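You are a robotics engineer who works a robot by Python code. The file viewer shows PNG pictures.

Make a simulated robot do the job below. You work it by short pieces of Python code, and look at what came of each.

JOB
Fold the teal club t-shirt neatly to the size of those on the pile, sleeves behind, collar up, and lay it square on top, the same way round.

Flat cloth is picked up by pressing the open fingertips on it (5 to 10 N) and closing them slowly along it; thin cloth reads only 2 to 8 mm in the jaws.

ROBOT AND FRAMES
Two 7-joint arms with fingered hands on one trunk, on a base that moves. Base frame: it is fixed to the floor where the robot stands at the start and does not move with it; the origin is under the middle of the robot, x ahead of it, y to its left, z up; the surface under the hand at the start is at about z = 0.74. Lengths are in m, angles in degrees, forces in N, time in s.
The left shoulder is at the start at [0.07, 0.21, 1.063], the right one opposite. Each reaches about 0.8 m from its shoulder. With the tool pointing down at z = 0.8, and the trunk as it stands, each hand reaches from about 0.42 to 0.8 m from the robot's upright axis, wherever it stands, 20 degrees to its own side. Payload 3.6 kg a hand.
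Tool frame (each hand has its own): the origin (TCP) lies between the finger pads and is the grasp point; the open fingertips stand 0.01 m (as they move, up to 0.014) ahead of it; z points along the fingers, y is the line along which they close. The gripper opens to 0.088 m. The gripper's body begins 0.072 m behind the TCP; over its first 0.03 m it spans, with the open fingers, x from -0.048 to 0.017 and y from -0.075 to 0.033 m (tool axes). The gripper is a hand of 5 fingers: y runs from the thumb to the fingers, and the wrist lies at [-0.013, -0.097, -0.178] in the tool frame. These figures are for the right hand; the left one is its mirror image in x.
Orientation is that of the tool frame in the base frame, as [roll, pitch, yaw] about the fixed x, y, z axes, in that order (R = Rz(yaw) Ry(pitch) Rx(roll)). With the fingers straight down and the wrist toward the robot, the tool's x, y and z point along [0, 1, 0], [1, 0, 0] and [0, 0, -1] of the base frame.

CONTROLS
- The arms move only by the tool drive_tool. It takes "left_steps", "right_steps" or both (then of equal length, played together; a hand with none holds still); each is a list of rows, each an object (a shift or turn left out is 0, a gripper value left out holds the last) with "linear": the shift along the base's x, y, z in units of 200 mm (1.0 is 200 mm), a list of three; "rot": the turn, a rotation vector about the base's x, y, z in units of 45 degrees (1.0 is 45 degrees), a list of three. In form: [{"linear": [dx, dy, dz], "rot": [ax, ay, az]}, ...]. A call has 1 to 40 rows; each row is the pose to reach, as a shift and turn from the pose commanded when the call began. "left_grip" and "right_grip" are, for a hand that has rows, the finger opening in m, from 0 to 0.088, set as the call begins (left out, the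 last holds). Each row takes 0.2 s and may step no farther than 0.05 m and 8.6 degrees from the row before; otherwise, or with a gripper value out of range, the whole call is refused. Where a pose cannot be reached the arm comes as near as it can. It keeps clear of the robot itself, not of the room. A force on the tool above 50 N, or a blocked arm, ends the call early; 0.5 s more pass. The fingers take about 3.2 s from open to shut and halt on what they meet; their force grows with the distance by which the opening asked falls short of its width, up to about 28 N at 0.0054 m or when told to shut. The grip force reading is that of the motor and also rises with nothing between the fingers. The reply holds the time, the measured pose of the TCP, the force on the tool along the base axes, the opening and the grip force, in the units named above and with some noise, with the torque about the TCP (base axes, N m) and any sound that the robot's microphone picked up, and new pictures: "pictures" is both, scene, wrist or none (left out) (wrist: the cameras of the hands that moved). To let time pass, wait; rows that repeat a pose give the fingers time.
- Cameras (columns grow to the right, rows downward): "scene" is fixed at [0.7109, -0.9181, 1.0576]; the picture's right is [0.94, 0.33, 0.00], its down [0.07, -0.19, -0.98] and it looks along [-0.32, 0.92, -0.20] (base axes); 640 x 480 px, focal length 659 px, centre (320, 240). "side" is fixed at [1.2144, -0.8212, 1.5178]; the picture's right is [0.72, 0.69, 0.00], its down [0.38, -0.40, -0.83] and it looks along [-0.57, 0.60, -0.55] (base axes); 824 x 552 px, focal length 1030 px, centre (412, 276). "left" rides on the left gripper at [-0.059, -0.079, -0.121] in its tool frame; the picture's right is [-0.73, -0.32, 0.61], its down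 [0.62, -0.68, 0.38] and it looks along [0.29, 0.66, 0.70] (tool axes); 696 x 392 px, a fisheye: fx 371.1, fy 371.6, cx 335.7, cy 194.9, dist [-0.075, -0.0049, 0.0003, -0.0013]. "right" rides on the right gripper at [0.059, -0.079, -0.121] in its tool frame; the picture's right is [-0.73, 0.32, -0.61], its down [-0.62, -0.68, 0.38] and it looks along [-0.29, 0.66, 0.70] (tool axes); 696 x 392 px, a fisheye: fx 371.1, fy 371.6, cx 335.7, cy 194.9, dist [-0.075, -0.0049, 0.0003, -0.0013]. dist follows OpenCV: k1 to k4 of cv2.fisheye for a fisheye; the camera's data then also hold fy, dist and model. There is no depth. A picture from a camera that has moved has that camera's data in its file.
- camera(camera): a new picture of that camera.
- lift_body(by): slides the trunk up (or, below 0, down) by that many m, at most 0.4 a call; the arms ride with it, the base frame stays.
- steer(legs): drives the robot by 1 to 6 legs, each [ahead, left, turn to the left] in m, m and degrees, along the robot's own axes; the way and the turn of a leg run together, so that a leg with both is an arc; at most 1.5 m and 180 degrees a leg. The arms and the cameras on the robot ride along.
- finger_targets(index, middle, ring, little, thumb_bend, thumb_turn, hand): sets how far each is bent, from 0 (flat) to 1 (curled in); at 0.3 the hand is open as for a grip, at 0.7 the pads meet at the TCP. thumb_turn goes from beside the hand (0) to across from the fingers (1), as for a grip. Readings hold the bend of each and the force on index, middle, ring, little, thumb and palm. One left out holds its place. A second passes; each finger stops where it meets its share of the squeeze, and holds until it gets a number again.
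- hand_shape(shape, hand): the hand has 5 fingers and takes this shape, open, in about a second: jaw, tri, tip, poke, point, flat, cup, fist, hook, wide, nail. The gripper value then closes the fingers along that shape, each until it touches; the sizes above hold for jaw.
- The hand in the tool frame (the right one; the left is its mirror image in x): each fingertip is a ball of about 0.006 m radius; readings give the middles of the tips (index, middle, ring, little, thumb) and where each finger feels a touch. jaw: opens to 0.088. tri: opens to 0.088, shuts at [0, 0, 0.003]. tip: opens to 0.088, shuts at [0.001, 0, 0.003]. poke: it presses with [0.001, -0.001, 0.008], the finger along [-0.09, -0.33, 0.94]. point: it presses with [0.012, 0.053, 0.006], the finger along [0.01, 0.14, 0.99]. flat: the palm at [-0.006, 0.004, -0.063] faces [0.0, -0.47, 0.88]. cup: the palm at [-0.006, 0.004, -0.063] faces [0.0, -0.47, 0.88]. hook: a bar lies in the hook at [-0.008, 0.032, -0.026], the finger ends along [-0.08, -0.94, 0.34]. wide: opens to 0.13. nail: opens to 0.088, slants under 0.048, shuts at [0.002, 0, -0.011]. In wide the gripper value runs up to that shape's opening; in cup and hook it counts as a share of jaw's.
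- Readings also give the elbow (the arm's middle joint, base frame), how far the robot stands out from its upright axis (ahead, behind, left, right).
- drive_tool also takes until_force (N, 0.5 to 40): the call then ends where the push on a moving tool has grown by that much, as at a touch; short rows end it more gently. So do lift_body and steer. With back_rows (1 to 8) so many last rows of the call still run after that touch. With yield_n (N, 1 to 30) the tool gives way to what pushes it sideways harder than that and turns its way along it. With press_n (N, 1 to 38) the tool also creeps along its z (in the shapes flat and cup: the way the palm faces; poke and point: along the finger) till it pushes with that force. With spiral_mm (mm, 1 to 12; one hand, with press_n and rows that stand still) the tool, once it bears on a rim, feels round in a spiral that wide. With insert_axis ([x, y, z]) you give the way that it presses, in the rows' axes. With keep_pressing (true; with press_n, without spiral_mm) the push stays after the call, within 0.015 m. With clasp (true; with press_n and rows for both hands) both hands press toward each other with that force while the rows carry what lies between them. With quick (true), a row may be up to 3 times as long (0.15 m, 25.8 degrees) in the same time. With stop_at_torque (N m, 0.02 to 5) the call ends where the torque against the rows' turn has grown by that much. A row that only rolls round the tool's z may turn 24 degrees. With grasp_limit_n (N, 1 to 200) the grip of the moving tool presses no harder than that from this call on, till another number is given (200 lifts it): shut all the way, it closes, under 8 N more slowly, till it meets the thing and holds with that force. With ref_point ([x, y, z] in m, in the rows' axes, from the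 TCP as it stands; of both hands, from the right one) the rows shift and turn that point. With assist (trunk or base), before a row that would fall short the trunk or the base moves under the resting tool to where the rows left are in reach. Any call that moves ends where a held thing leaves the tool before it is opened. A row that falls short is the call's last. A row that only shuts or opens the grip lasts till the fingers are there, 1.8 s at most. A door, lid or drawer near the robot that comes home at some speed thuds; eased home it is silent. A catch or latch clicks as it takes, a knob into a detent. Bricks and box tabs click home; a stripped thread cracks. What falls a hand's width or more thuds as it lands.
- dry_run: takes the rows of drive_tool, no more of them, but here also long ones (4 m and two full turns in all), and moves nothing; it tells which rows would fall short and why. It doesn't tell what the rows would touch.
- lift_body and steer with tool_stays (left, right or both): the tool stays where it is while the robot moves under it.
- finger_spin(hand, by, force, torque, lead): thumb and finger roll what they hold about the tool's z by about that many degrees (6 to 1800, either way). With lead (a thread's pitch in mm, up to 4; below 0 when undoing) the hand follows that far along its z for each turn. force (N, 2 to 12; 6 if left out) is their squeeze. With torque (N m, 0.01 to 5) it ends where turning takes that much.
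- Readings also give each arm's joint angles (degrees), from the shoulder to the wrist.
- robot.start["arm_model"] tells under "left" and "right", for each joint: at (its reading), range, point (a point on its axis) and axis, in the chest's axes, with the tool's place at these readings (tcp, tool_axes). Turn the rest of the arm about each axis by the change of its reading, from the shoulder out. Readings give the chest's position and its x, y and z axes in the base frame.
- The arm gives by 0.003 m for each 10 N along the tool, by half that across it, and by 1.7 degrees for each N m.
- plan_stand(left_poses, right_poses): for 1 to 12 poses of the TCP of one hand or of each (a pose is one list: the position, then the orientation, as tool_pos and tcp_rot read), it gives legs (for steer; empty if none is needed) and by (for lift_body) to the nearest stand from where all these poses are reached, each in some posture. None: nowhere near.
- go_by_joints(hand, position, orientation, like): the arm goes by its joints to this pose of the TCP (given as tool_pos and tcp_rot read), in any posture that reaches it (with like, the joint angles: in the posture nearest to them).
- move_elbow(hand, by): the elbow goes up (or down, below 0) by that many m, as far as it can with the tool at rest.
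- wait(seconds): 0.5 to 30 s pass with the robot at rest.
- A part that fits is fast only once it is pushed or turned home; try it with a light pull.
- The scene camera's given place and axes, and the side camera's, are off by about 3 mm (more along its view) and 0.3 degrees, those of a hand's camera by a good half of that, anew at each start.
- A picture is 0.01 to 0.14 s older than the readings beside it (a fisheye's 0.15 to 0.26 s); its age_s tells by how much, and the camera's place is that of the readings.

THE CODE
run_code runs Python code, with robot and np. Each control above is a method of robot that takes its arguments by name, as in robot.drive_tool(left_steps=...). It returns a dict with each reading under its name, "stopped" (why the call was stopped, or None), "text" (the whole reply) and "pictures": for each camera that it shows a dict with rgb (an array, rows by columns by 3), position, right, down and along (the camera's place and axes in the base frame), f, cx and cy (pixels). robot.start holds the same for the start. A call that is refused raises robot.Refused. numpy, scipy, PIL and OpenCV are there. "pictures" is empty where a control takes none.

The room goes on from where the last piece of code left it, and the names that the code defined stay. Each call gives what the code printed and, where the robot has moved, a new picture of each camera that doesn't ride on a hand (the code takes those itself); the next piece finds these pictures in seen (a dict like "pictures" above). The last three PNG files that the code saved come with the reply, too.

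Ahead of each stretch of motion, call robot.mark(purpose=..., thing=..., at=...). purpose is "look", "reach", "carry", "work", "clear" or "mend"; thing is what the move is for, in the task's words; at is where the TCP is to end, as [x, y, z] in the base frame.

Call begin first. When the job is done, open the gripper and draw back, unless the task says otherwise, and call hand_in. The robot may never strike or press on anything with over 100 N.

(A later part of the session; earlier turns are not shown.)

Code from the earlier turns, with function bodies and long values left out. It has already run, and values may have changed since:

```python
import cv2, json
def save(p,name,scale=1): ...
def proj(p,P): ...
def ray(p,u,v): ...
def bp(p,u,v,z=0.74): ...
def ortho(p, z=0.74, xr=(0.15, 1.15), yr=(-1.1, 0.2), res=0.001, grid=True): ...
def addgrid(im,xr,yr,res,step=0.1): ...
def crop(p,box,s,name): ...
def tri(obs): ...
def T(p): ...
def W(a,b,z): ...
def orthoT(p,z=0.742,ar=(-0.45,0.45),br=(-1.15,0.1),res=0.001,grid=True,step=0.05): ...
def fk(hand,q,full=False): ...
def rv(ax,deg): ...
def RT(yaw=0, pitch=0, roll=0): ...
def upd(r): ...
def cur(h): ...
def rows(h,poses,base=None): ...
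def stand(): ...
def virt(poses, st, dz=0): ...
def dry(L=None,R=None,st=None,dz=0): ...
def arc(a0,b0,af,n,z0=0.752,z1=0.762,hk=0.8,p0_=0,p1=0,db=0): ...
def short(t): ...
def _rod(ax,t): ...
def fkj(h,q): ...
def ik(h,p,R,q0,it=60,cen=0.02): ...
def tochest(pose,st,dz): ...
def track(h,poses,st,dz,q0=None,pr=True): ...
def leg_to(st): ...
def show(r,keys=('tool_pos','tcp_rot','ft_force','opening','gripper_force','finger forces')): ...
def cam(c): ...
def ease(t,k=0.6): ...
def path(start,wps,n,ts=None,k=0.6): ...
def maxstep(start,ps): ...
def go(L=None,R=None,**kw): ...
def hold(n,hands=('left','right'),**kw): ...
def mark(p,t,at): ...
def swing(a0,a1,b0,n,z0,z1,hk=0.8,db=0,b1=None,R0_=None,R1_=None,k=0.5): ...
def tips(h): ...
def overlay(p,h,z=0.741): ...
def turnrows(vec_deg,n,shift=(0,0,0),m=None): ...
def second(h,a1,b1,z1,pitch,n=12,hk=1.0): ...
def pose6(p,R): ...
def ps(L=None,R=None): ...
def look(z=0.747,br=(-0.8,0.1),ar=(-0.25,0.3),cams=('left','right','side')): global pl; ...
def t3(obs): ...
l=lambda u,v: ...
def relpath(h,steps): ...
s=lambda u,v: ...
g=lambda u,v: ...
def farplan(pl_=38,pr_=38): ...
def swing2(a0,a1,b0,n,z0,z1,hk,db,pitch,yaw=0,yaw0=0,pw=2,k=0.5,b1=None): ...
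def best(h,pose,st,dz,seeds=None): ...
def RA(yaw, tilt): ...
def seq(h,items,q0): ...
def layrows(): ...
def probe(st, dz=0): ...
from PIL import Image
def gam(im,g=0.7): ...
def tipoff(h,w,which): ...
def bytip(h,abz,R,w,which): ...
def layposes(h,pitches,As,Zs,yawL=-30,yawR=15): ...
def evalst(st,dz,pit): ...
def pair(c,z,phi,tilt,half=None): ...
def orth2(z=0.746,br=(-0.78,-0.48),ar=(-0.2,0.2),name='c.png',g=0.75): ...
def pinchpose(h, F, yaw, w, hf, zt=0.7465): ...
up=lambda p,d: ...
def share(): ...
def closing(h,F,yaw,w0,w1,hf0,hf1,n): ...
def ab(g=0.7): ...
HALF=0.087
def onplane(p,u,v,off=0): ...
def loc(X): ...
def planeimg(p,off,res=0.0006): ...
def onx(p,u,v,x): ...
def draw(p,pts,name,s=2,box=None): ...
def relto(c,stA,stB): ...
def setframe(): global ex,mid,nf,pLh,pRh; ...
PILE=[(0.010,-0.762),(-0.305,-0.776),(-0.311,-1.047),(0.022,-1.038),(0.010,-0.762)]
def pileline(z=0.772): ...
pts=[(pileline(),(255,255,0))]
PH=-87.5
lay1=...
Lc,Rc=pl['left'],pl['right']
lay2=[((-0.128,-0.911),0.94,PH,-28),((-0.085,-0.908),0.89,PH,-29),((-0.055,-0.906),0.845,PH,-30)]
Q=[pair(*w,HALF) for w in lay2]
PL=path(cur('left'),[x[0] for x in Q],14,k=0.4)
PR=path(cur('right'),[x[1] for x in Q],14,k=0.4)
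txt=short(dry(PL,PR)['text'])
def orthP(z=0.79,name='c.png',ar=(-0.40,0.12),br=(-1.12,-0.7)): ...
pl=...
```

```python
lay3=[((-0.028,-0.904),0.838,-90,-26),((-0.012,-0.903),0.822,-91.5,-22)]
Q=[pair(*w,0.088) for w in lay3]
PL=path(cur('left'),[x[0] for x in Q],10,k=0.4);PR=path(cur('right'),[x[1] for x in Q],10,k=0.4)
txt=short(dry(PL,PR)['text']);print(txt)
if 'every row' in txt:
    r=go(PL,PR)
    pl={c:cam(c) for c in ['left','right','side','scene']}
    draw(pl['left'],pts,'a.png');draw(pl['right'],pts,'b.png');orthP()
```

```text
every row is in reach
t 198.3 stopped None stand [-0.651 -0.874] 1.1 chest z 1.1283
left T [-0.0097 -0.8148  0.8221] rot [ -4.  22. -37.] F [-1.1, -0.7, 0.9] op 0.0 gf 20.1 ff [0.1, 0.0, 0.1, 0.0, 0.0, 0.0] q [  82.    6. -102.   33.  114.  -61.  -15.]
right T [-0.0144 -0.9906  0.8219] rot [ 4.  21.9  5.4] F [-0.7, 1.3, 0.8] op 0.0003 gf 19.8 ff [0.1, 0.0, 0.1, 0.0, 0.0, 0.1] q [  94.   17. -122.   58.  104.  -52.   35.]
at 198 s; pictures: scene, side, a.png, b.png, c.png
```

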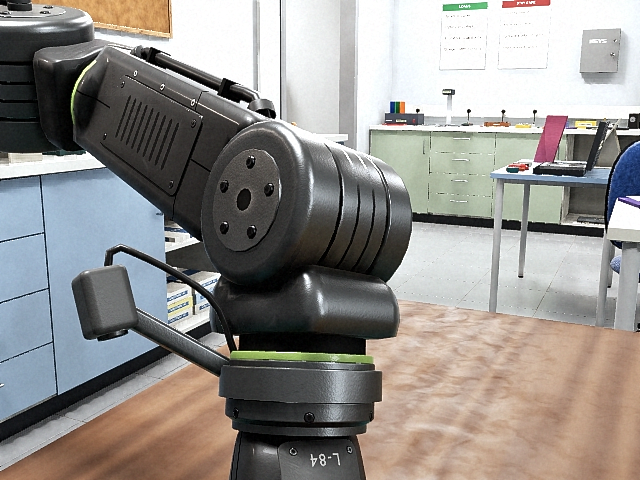

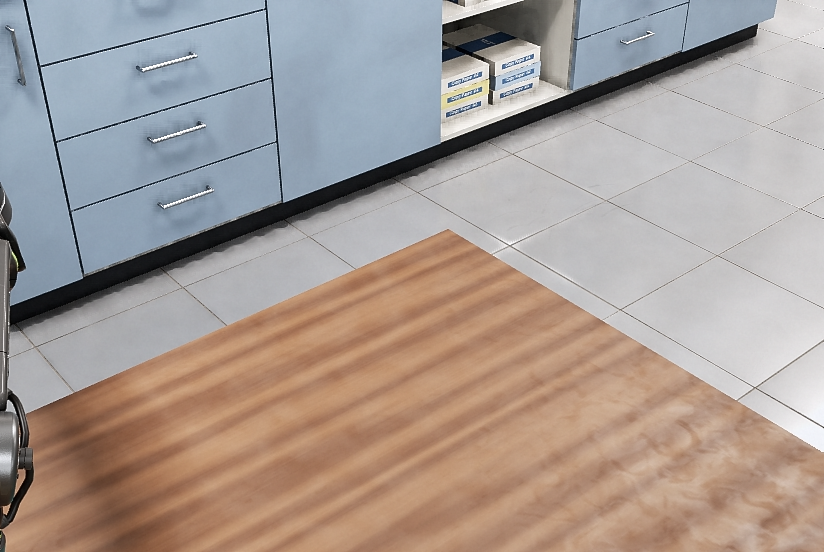

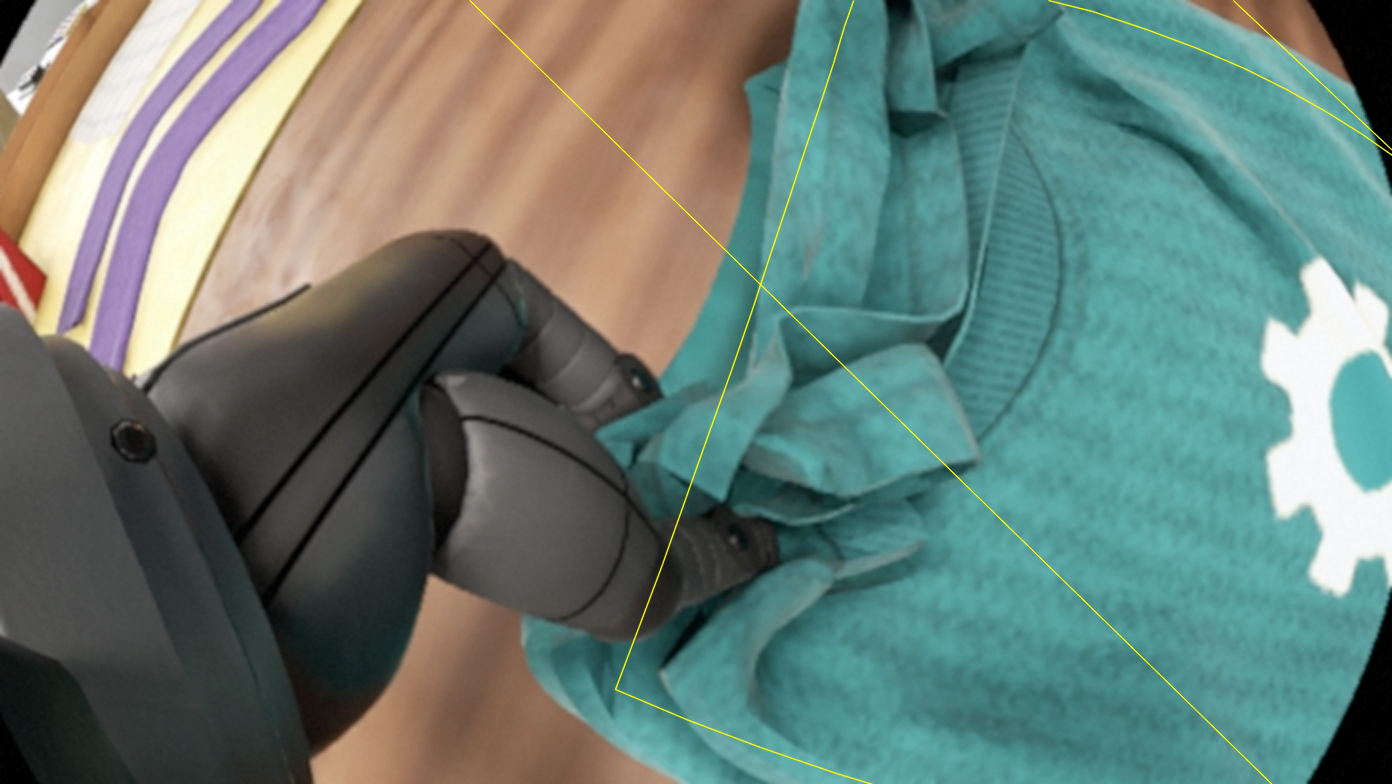

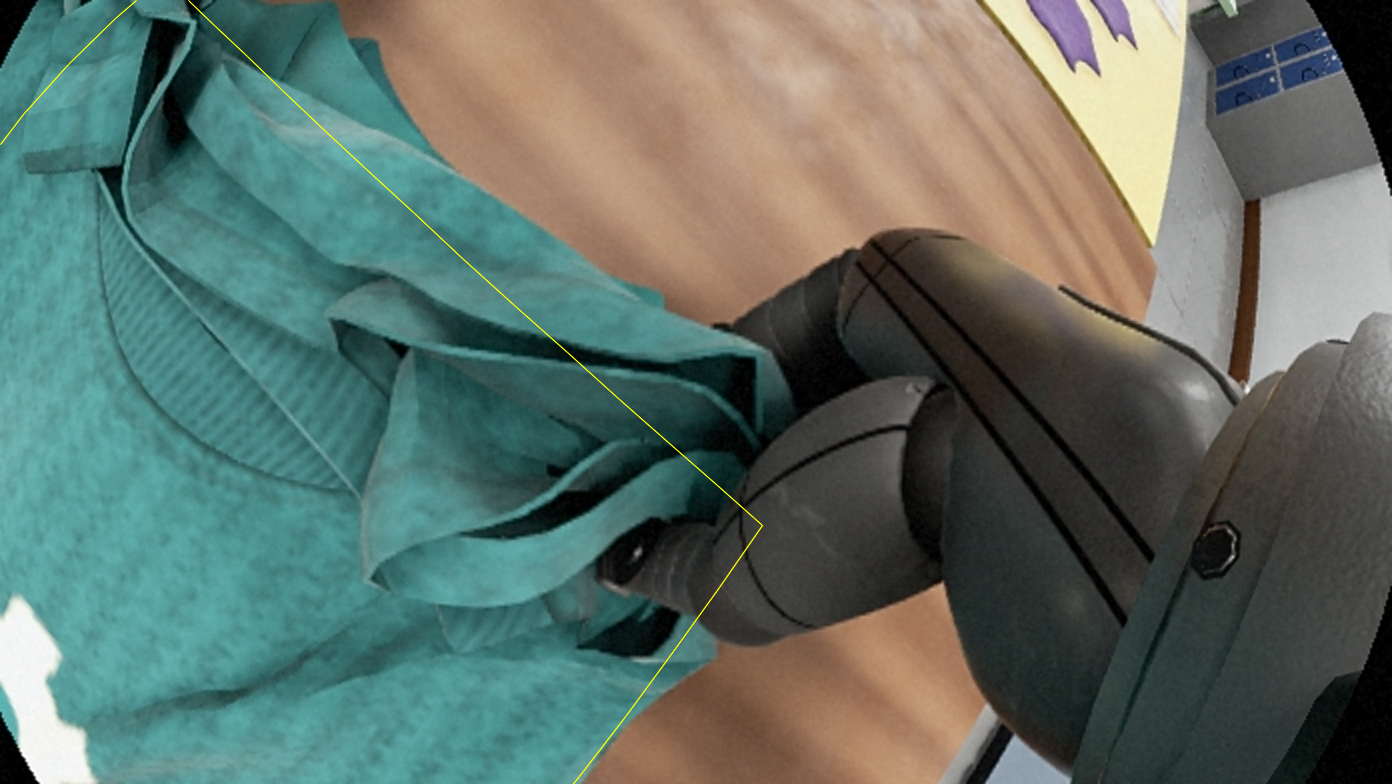

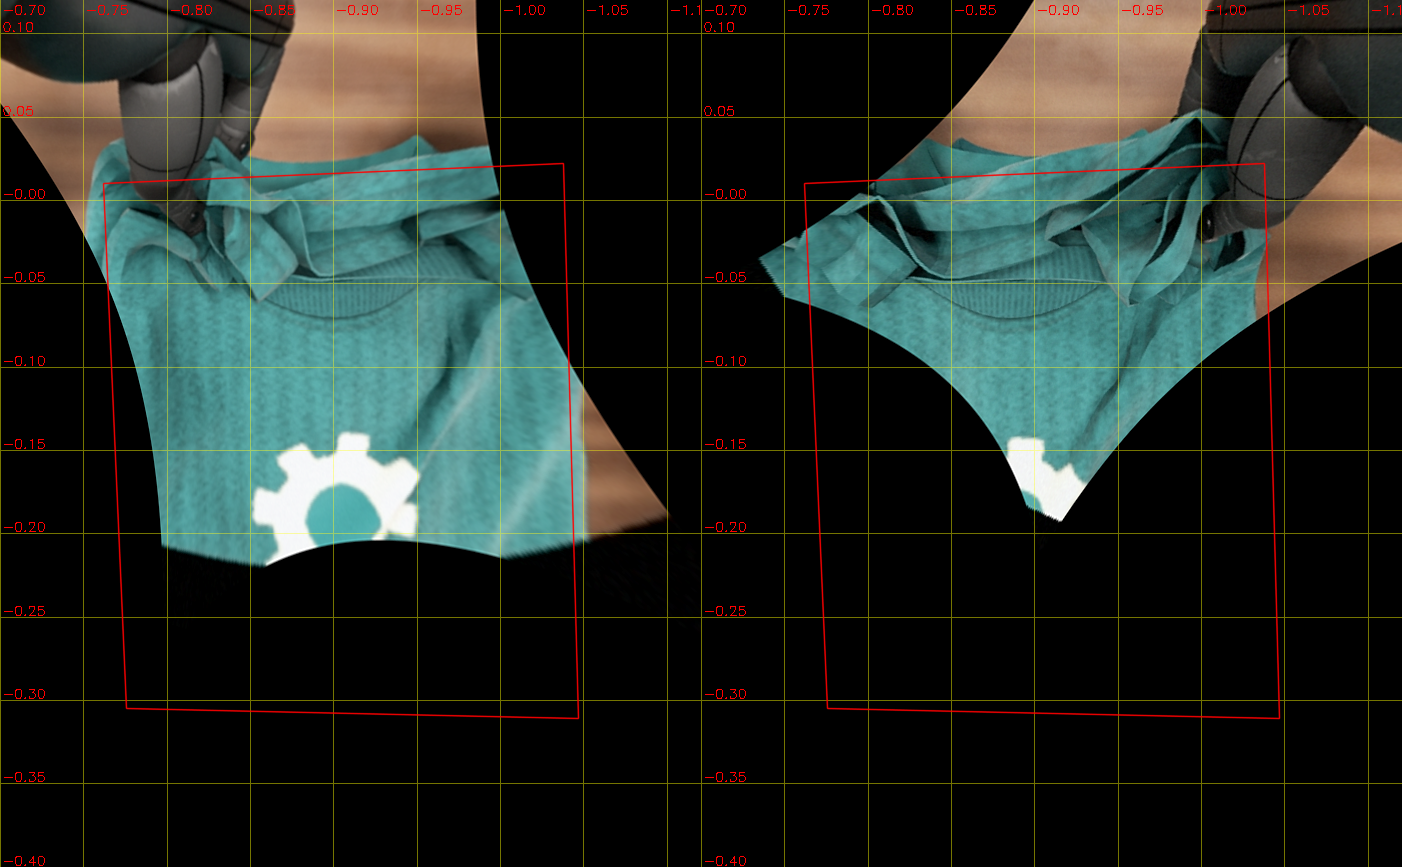

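```python
Q=[pair((-0.005,-0.903),0.801,-91.5,-23,0.089)]
PL=path(cur('left'),[x[0] for x in Q],5,k=0.4);PR=path(cur('right'),[x[1] for x in Q],5,k=0.4)
Q2=[pair((-0.006,-0.903),0.803,-91.5,-10,0.089)]
PL2=path(PL[-1],[x[0] for x in Q2],11,k=0.2);PR2=path(PR[-1],[x[1] for x in Q2],11,k=0.2)
txt=short(dry(PL+PL2,PR+PR2)['text']);print(txt)
if 'every row' in txt:
    r=go(PL,PR)
    mark('clear','folded t-shirt',PR2[-1][0])
    r=go(PL2,PR2,left_grip=0.055,right_grip=0.055)
    for h in ['left','right']:
        print(h,[T(t).round(3).tolist() for t in tips(h)])
    pl={c:cam(c) for c in ['left','right','side','scene']}
    ab(0.85);orthP()
```

```text
left hand would fall short: row 4, 5, 6 (row 4: the arm is stretched; short by 0.004 m and 0.0 degrees
at 198 s; pictures: scene, side
```

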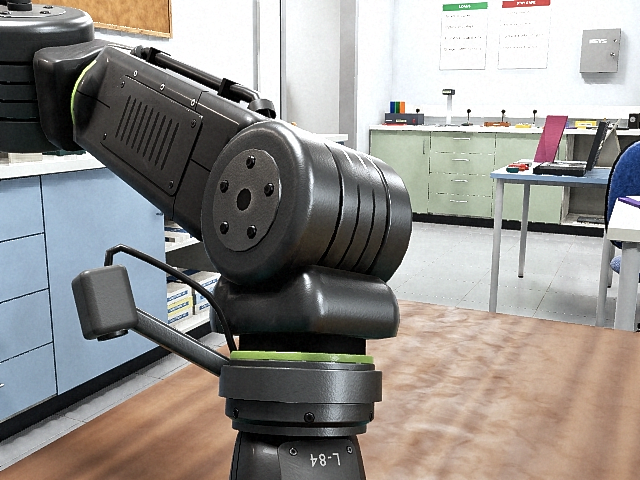

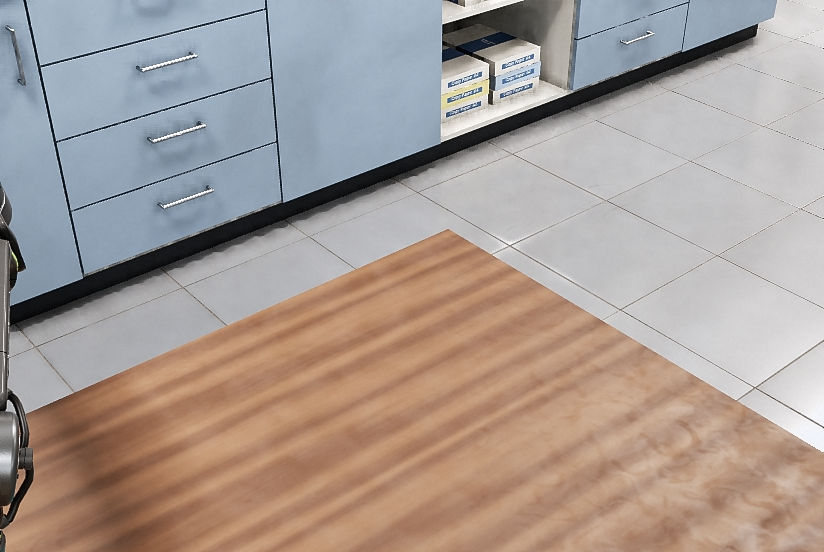

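```python
Q=[pair((-0.005,-0.903),0.801,-91.5,-18,0.089)]
PL=path(cur('left'),[x[0] for x in Q],5,k=0.4);PR=path(cur('right'),[x[1] for x in Q],5,k=0.4)
Q2=[pair((-0.006,-0.903),0.804,-91.5,-8,0.089)]
PL2=path(PL[-1],[x[0] for x in Q2],11,k=0.2);PR2=path(PR[-1],[x[1] for x in Q2],11,k=0.2)
txt=short(dry(PL+PL2,PR+PR2)['text']);print(txt)
if 'every row' in txt:
    r=go(PL,PR)
    mark('clear','folded t-shirt',PR2[-1][0])
    r=go(PL2,PR2,left_grip=0.055,right_grip=0.055)
    for h in ['left','right']:
        print(h,[T(t).round(3).tolist() for t in tips(h)])
    pl={c:cam(c) for c in ['left','right','side','scene']}
    ab(0.85);orthP()
```

```text
every row is in reach
t 200.2 stopped None stand [-0.651 -0.874] 1.1 chest z 1.1283
left T [-0.0025 -0.8142  0.8024] rot [ -3.3  18.1 -37.3] F [-1.3, -0.6, 2.7] op 0.0 gf 19.6 ff [0.1, 0.1, 0.1, 0.1, 0.1, 0.1] q [  80.    7. -102.   33.  112.  -55.  -16.]
right T [-0.0075 -0.992   0.803 ] rot [ 3.7 17.5  5.2] F [-0.3, 1.3, 3.8] op 0.0 gf 19.5 ff [0.0, 0.0, 0.1, 0.0, 0.1, 0.0] q [  92.   18. -124.   59.   99.  -46.   39.]
t 203.9 stopped None stand [-0.651 -0.874] 1.1 chest z 1.1265
left T [-0.003  -0.8144  0.8034] rot [ -1.7   8.1 -37.5] F [-0.1, -0.2, 0.5] op 0.0185 gf 0.7 ff [0.0, 0.0, 0.0, 0.0, 0.0, 0.0] q [  86.   16. -112.   55.  107.  -38.   -3.]
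right T [-0.0091 -0.992   0.8021] rot [1.4 8.  5.5] F [0.3, 0.1, 0.1] op 0.0175 gf 1.1 ff [0.0, 0.0, 0.1, 0.0, 0.0, 0.0] q [  94.   23. -125.   72.   77.  -40.   59.]
left [[0.005, -0.827, 0.799], [0.013, -0.816, 0.798], [0.017, -0.801, 0.8], [0.029, -0.792, 0.808], [-0.016, -0.804, 0.804]]
right [[0.005, -0.986, 0.796], [0.004, -1.0, 0.797], [0.001, -1.014, 0.8], [0.005, -1.027, 0.81], [-0.026, -0.993, 0.802]]
at 204 s; pictures: scene, side, a.png, b.png, c.png
```

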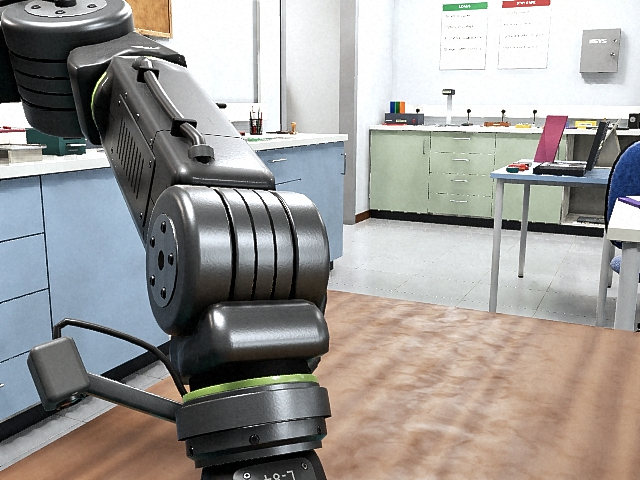

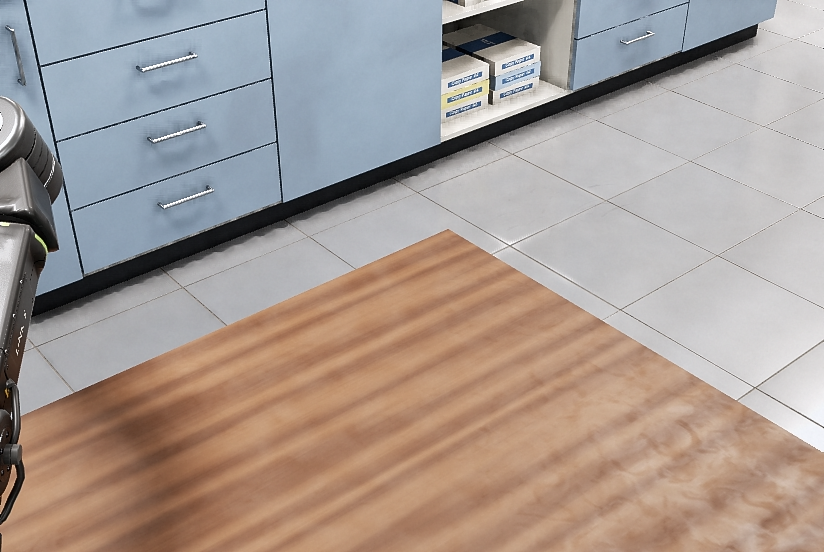

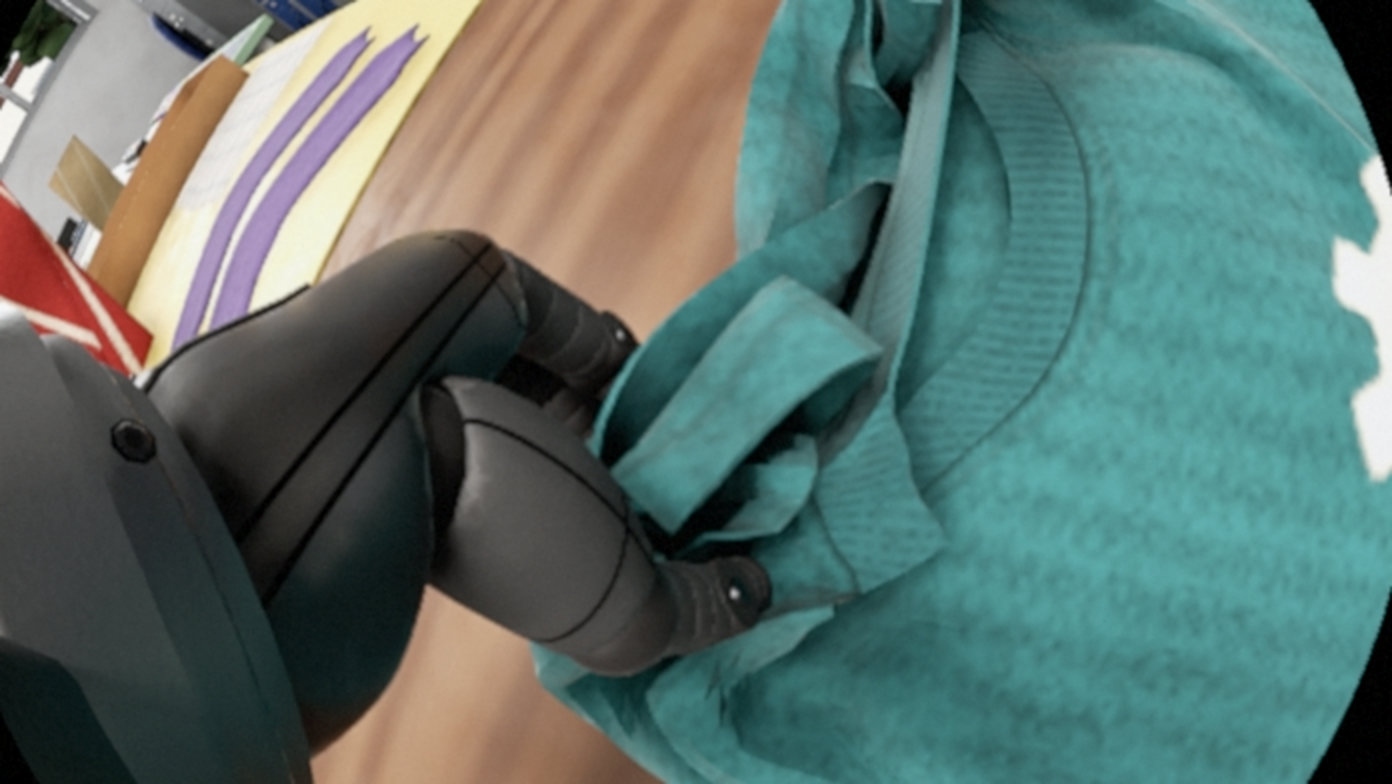

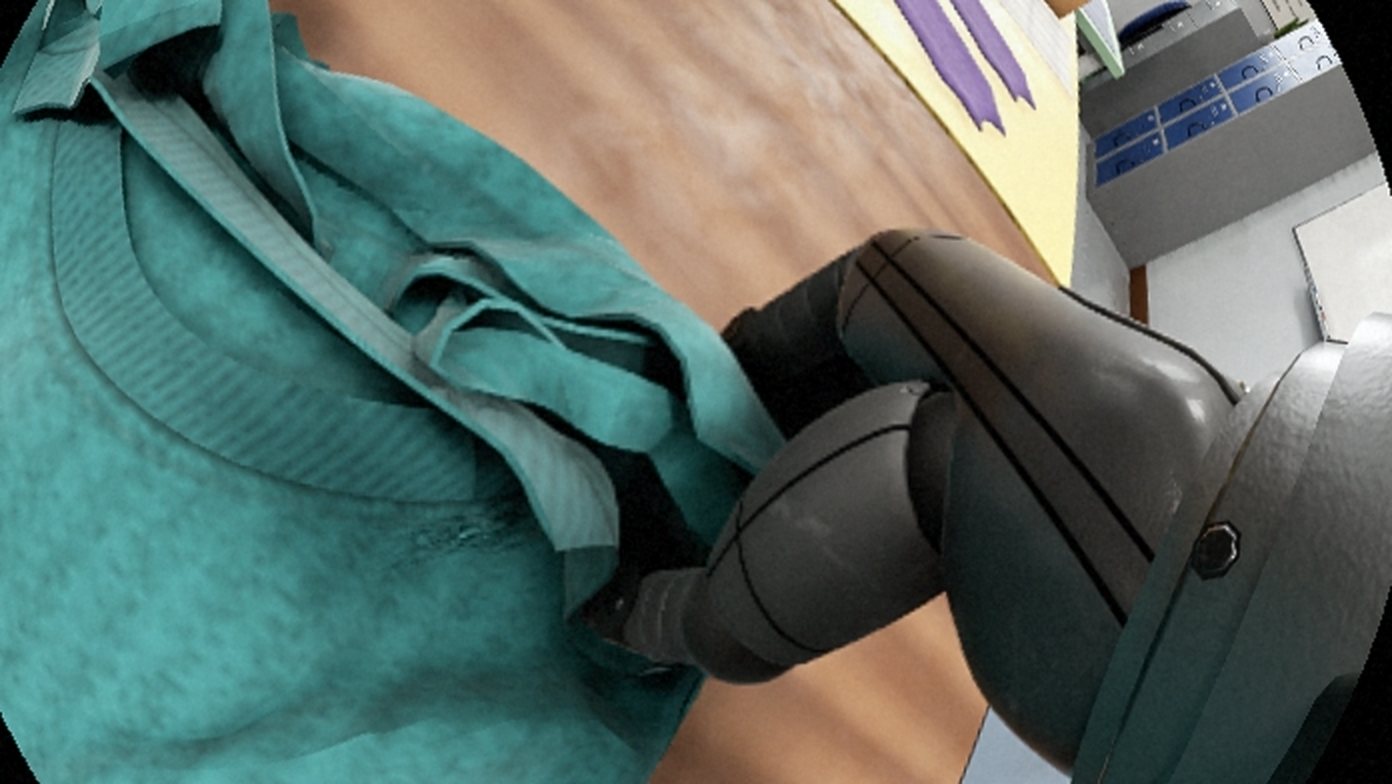

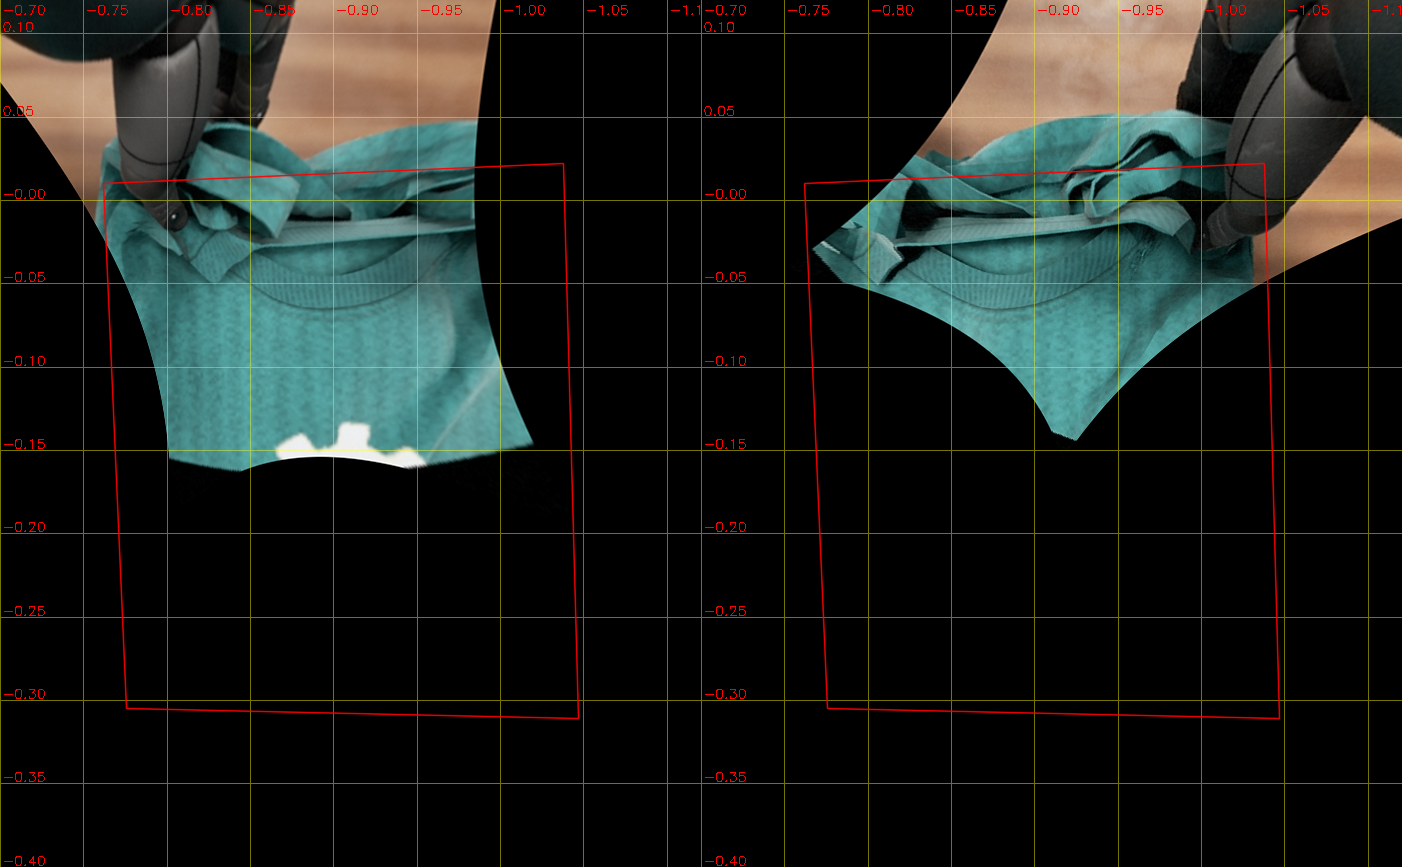

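```python
w=0.086
sL=bytip('left',(-0.062,-0.815,0.812),RT(-28,10),w,'thumb');sR=bytip('right',(-0.058,-0.987,0.812),RT(16,10),w,'thumb')
cL,cR=cur('left'),cur('right')
mL=(W(-0.006,-0.82,0.816),RT(-33,0));mR=(W(-0.008,-0.987,0.816),RT(10,0))
PL=path(cL,[mL,sL],14,ts=[0,0.35,1],k=0.2);PR=path(cR,[mR,sR],14,ts=[0,0.35,1],k=0.2)
eL=[bytip('left',(-0.05,-0.815,0.802),RT(-28,14),w,'thumb'),bytip('left',(0.06,-0.815,0.795),RT(-28,16),w,'thumb')]
eR=[bytip('right',(-0.046,-0.987,0.802),RT(16,14),w,'thumb'),bytip('right',(0.065,-0.987,0.795),RT(16,16),w,'thumb')]
txt=short(dry(PL+eL,PR+eR)['text']);print(txt)
if 'every row' in txt:
    mark('work','collar of the folded t-shirt',eR[-1][0])
    r=go(PL,PR,left_grip=w,right_grip=w)
    for h in ['left','right']:
        print(h,[T(t).round(3).tolist() for t in tips(h)])
    pl={c:cam(c) for c in ['left','right','side','scene']}
    ab(0.85);orthP(0.795)
```

```text
every row is in reach
t 207.2 stopped None stand [-0.651 -0.874] 1.1 chest z 1.1278
left T [-0.0198 -0.8371  0.8229] rot [ -3.3  -9.7 -27.9] F [-0.4, 0.4, -0.2] op 0.0812 gf 0.0 ff [0.0, 0.0, 0.0, 0.0, 0.0, 0.1] q [  89.   24. -116.   82.   45.  -30.   64.]
right T [-0.0125 -0.9744  0.8228] rot [  0.3 -10.1  16. ] F [0.0, -0.4, -0.7] op 0.0861 gf 0.1 ff [0.0, 0.0, 0.0, 0.0, 0.1, 0.0] q [  90.   32. -118.   88.   37.  -36.   78.]
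left [[0.021, -0.864, 0.828], [0.028, -0.852, 0.829], [0.033, -0.839, 0.832], [0.036, -0.826, 0.847], [-0.062, -0.815, 0.813]]
right [[0.032, -0.956, 0.828], [0.037, -0.97, 0.828], [0.041, -0.983, 0.831], [0.039, -0.997, 0.847], [-0.058, -0.988, 0.812]]
at 207 s; pictures: scene, side, a.png, b.png, c.png
```

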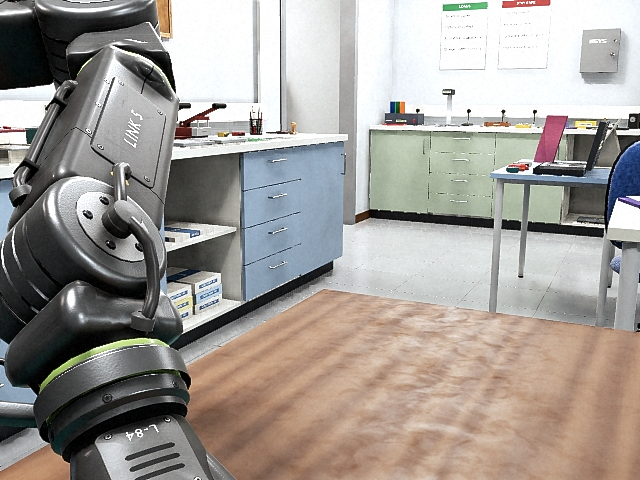

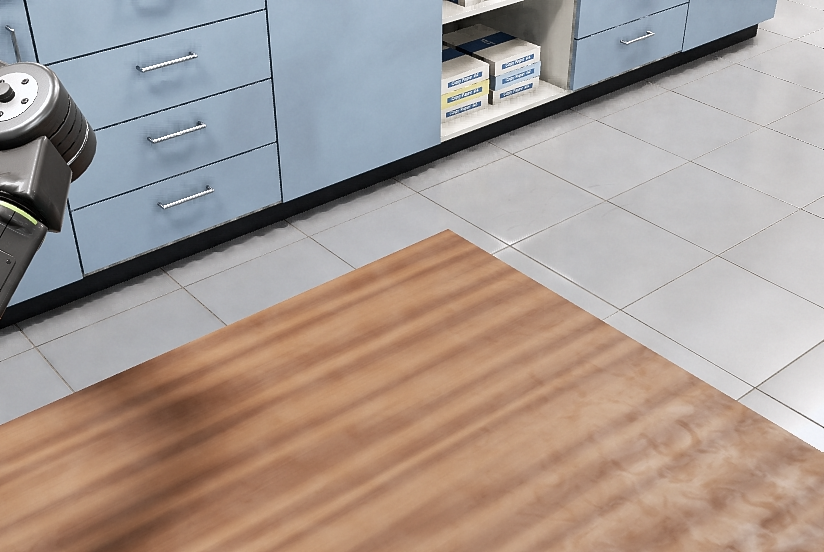

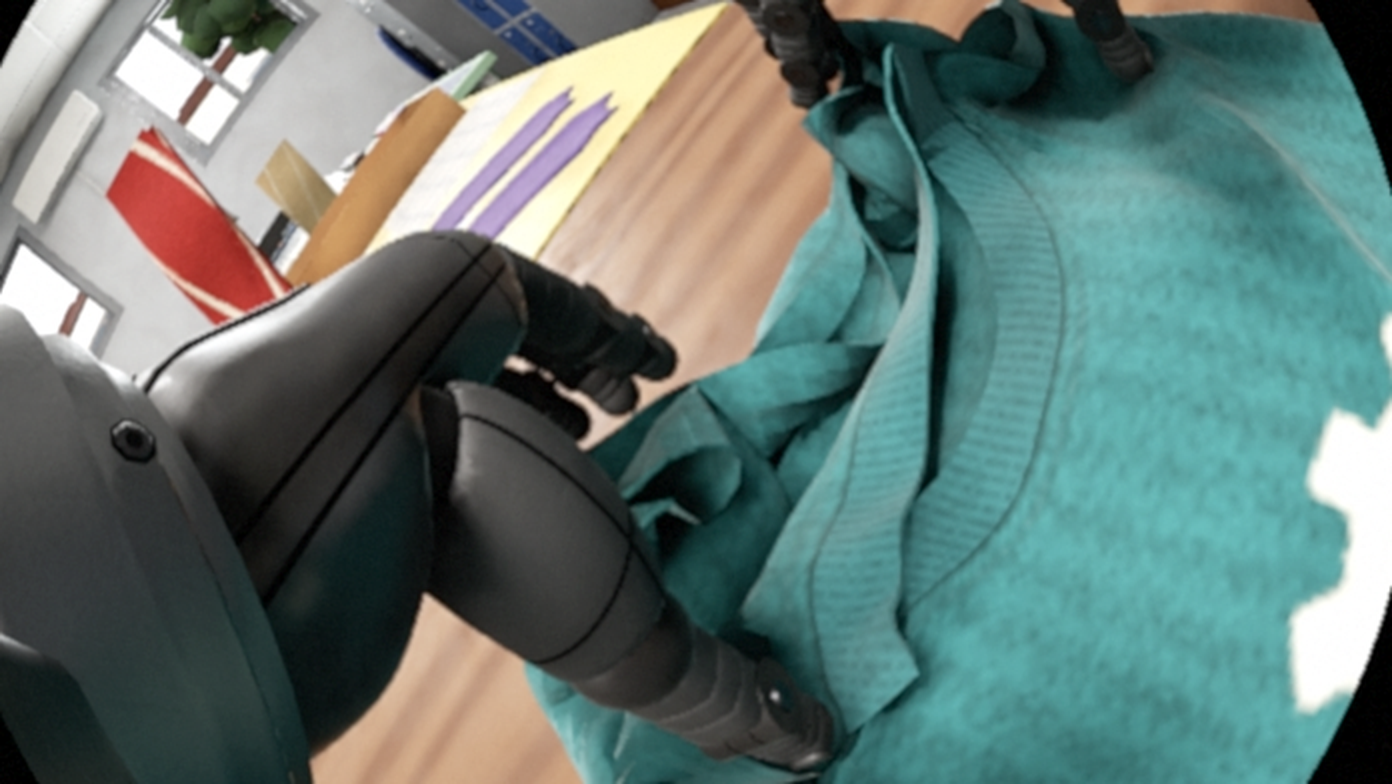

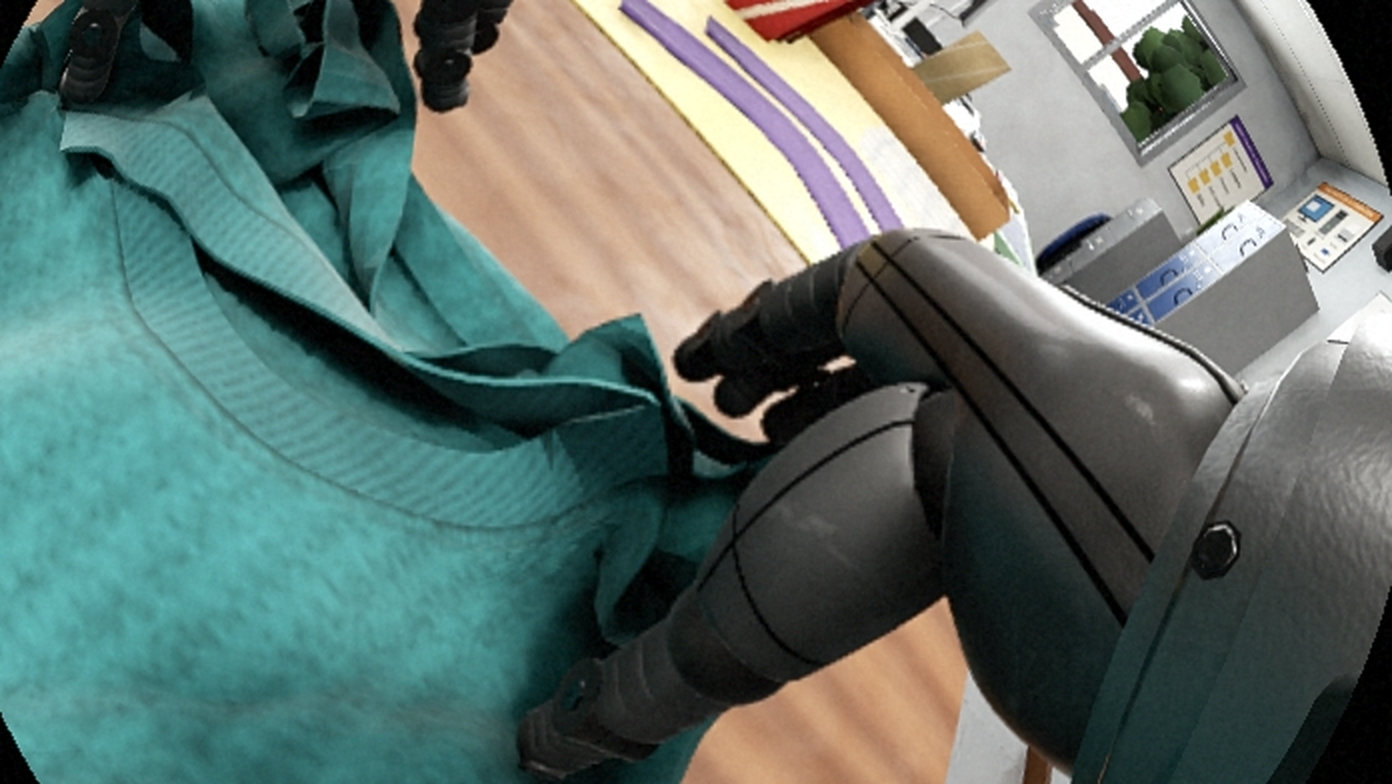

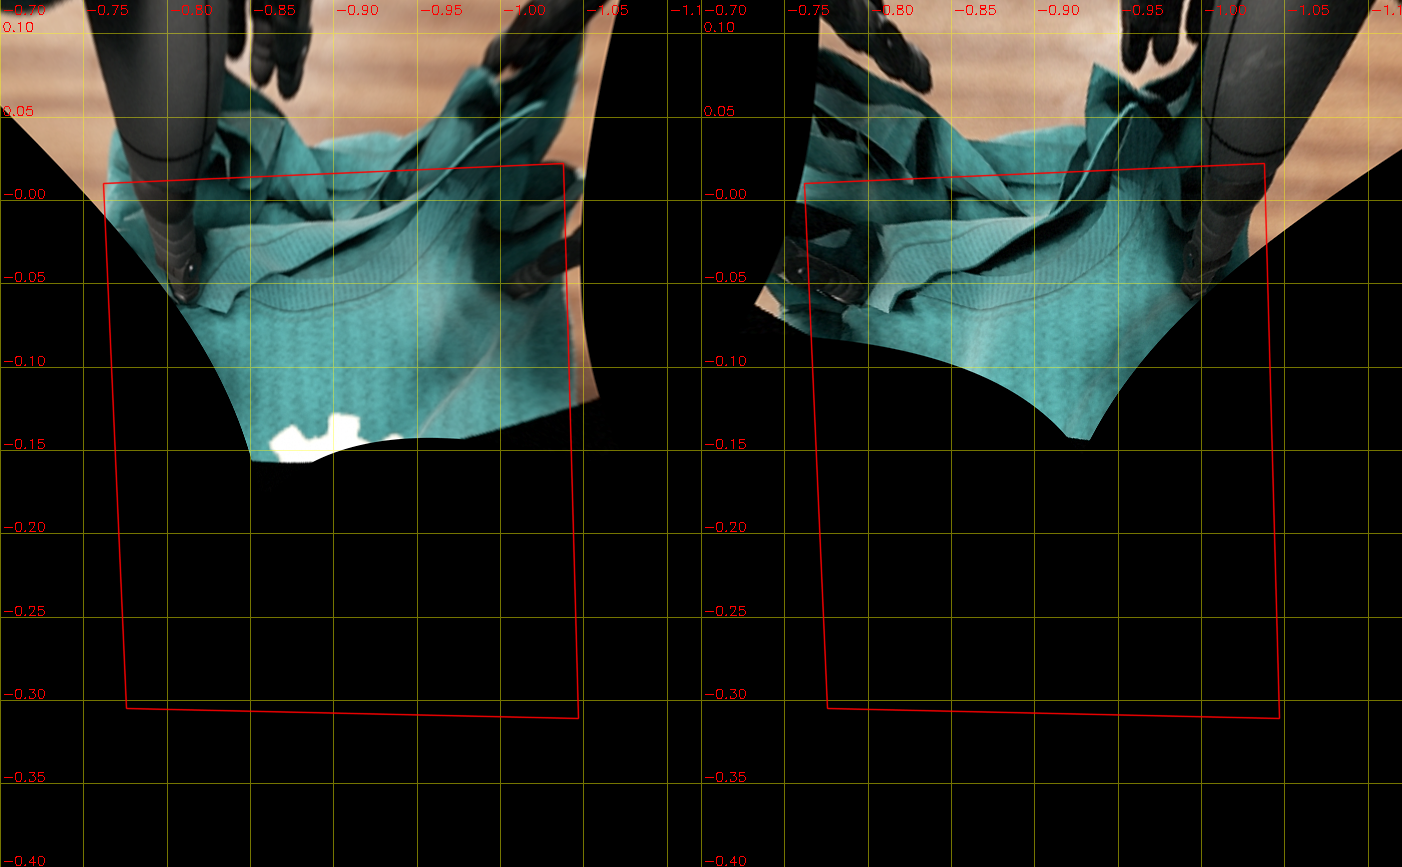

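```python
Lc,Rc=pl['left'],pl['right']
print('left tip',t3([(Lc,918/2,675/2),(Rc,62/2,150/2)]))
print('left seam end',t3([(Lc,845/2,735/2),(Rc,66/2,112/2)]))
print('left nose',t3([(Lc,745/2,618/2),(Rc,203/2,95/2)]))
print('rib cross',t3([(Lc,908/2,605/2),(Rc,115/2,180/2)]))
print('right tip',t3([(Lc,890/2,46/2),(Rc,655/2,400/2)]))
print('right hem corner',t3([(Lc,805/2,118/2),(Rc,640/2,315/2)]))
print('right shoulder curl',t3([(Lc,1043/2,60/2),(Rc,603/2,632/2)]))
print('left hem flap corner',t3([(Lc,742/2,465/2),(Rc,300/2,115/2)]),t3([(Lc,695/2,388/2),(Rc,398/2,108/2)]))
```

```text
left tip (array([-0.078 , -0.8364,  0.8179]), array([0.0012, 0.0012]))
left seam end (array([-0.0716, -0.8206,  0.8145]), array([0.0007, 0.0007]))
left nose (array([-0.0309, -0.8261,  0.8103]), array([0.0021, 0.0021]))
rib cross (array([-0.0651, -0.8457,  0.8119]), array([0.0013, 0.0013]))
right tip (array([-0.0157, -0.9546,  0.8471]), array([0.0015, 0.0015]))
right hem corner (array([ 0.0133, -0.9397,  0.8374]), array([0.0016, 0.0016]))
right shoulder curl (array([-0.0371, -0.9825,  0.818 ]), array([0.001, 0.001]))
left hem flap corner (array([-0.0187, -0.8531,  0.823 ]), array([0.0016, 0.0016])) (array([ 0.0032, -0.8632,  0.8289]), array([0.0022, 0.0022]))
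at 207 s; pictures: none, as the robot has not moved
```

```python
tb=lambda h,p,y,t: bytip(h,p,RT(y,t),w,'thumb')
A_L=[tb('left',(-0.072,-0.815,0.828),-28,17),tb('left',(-0.10,-0.826,0.823),-28,24),tb('left',(-0.10,-0.83,0.808),-28,25)]
A_R=[tb('right',(-0.06,-0.986,0.814),16,12),tb('right',(-0.062,-0.983,0.813),16,16),tb('right',(-0.06,-0.98,0.809),16,18)]
PL=path(cur('left'),A_L,8,ts=[0,0.3,0.68,1],k=0.3);PR=path(cur('right'),A_R,8,ts=[0,0.3,0.68,1],k=0.3)
B_L=[tb('left',(-0.05,-0.829,0.807),-28,22),tb('left',(0.0,-0.826,0.803),-28,20),tb('left',(0.062,-0.824,0.794),-28,18)]
B_R=[tb('right',(-0.025,-0.978,0.806),16,18),tb('right',(0.015,-0.976,0.801),16,18),tb('right',(0.068,-0.976,0.794),16,18)]
PL2=path(PL[-1],B_L,14,ts=[0,0.31,0.62,1],k=0.3);PR2=path(PR[-1],B_R,14,ts=[0,0.31,0.62,1],k=0.3)
txt=short(dry(PL+PL2,PR+PR2)['text']);print(txt)
if 'every row' in txt:
    r=go(PL+PL2,PR+PR2)
    for h in ['left','right']:
        print(h,[T(t).round(3).tolist() for t in tips(h)])
    pl={c:cam(c) for c in ['left','right','side','scene']}
    ab(0.85);orthP(0.795)
```

```text
every row is in reach
t 213.3 stopped None stand [-0.651 -0.874] 1.1 chest z 1.1277
left T [ 0.1041 -0.8454  0.809 ] rot [ -6.7 -16.9 -28. ] F [-0.5, 0.1, 0.1] op 0.0805 gf 0.0 ff [0.0, 0.1, 0.1, 0.0, 0.1, 0.0] q [ 68.   0. -68.  24.  75. -24. -17.]
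right T [ 0.1143 -0.9629  0.8105] rot [  0.3 -17.9  15.9] F [-0.1, -0.8, 0.1] op 0.0802 gf 0.1 ff [0.0, 0.0, 0.0, 0.1, 0.0, 0.0] q [  85.    9. -129.   40.   66.  -11.   59.]
left [[0.144, -0.872, 0.82], [0.15, -0.86, 0.822], [0.157, -0.847, 0.824], [0.157, -0.833, 0.838], [0.064, -0.824, 0.792]]
right [[0.158, -0.945, 0.822], [0.162, -0.959, 0.822], [0.167, -0.972, 0.826], [0.163, -0.986, 0.84], [0.07, -0.975, 0.794]]
at 213 s; pictures: scene, side, a.png, b.png, c.png
```

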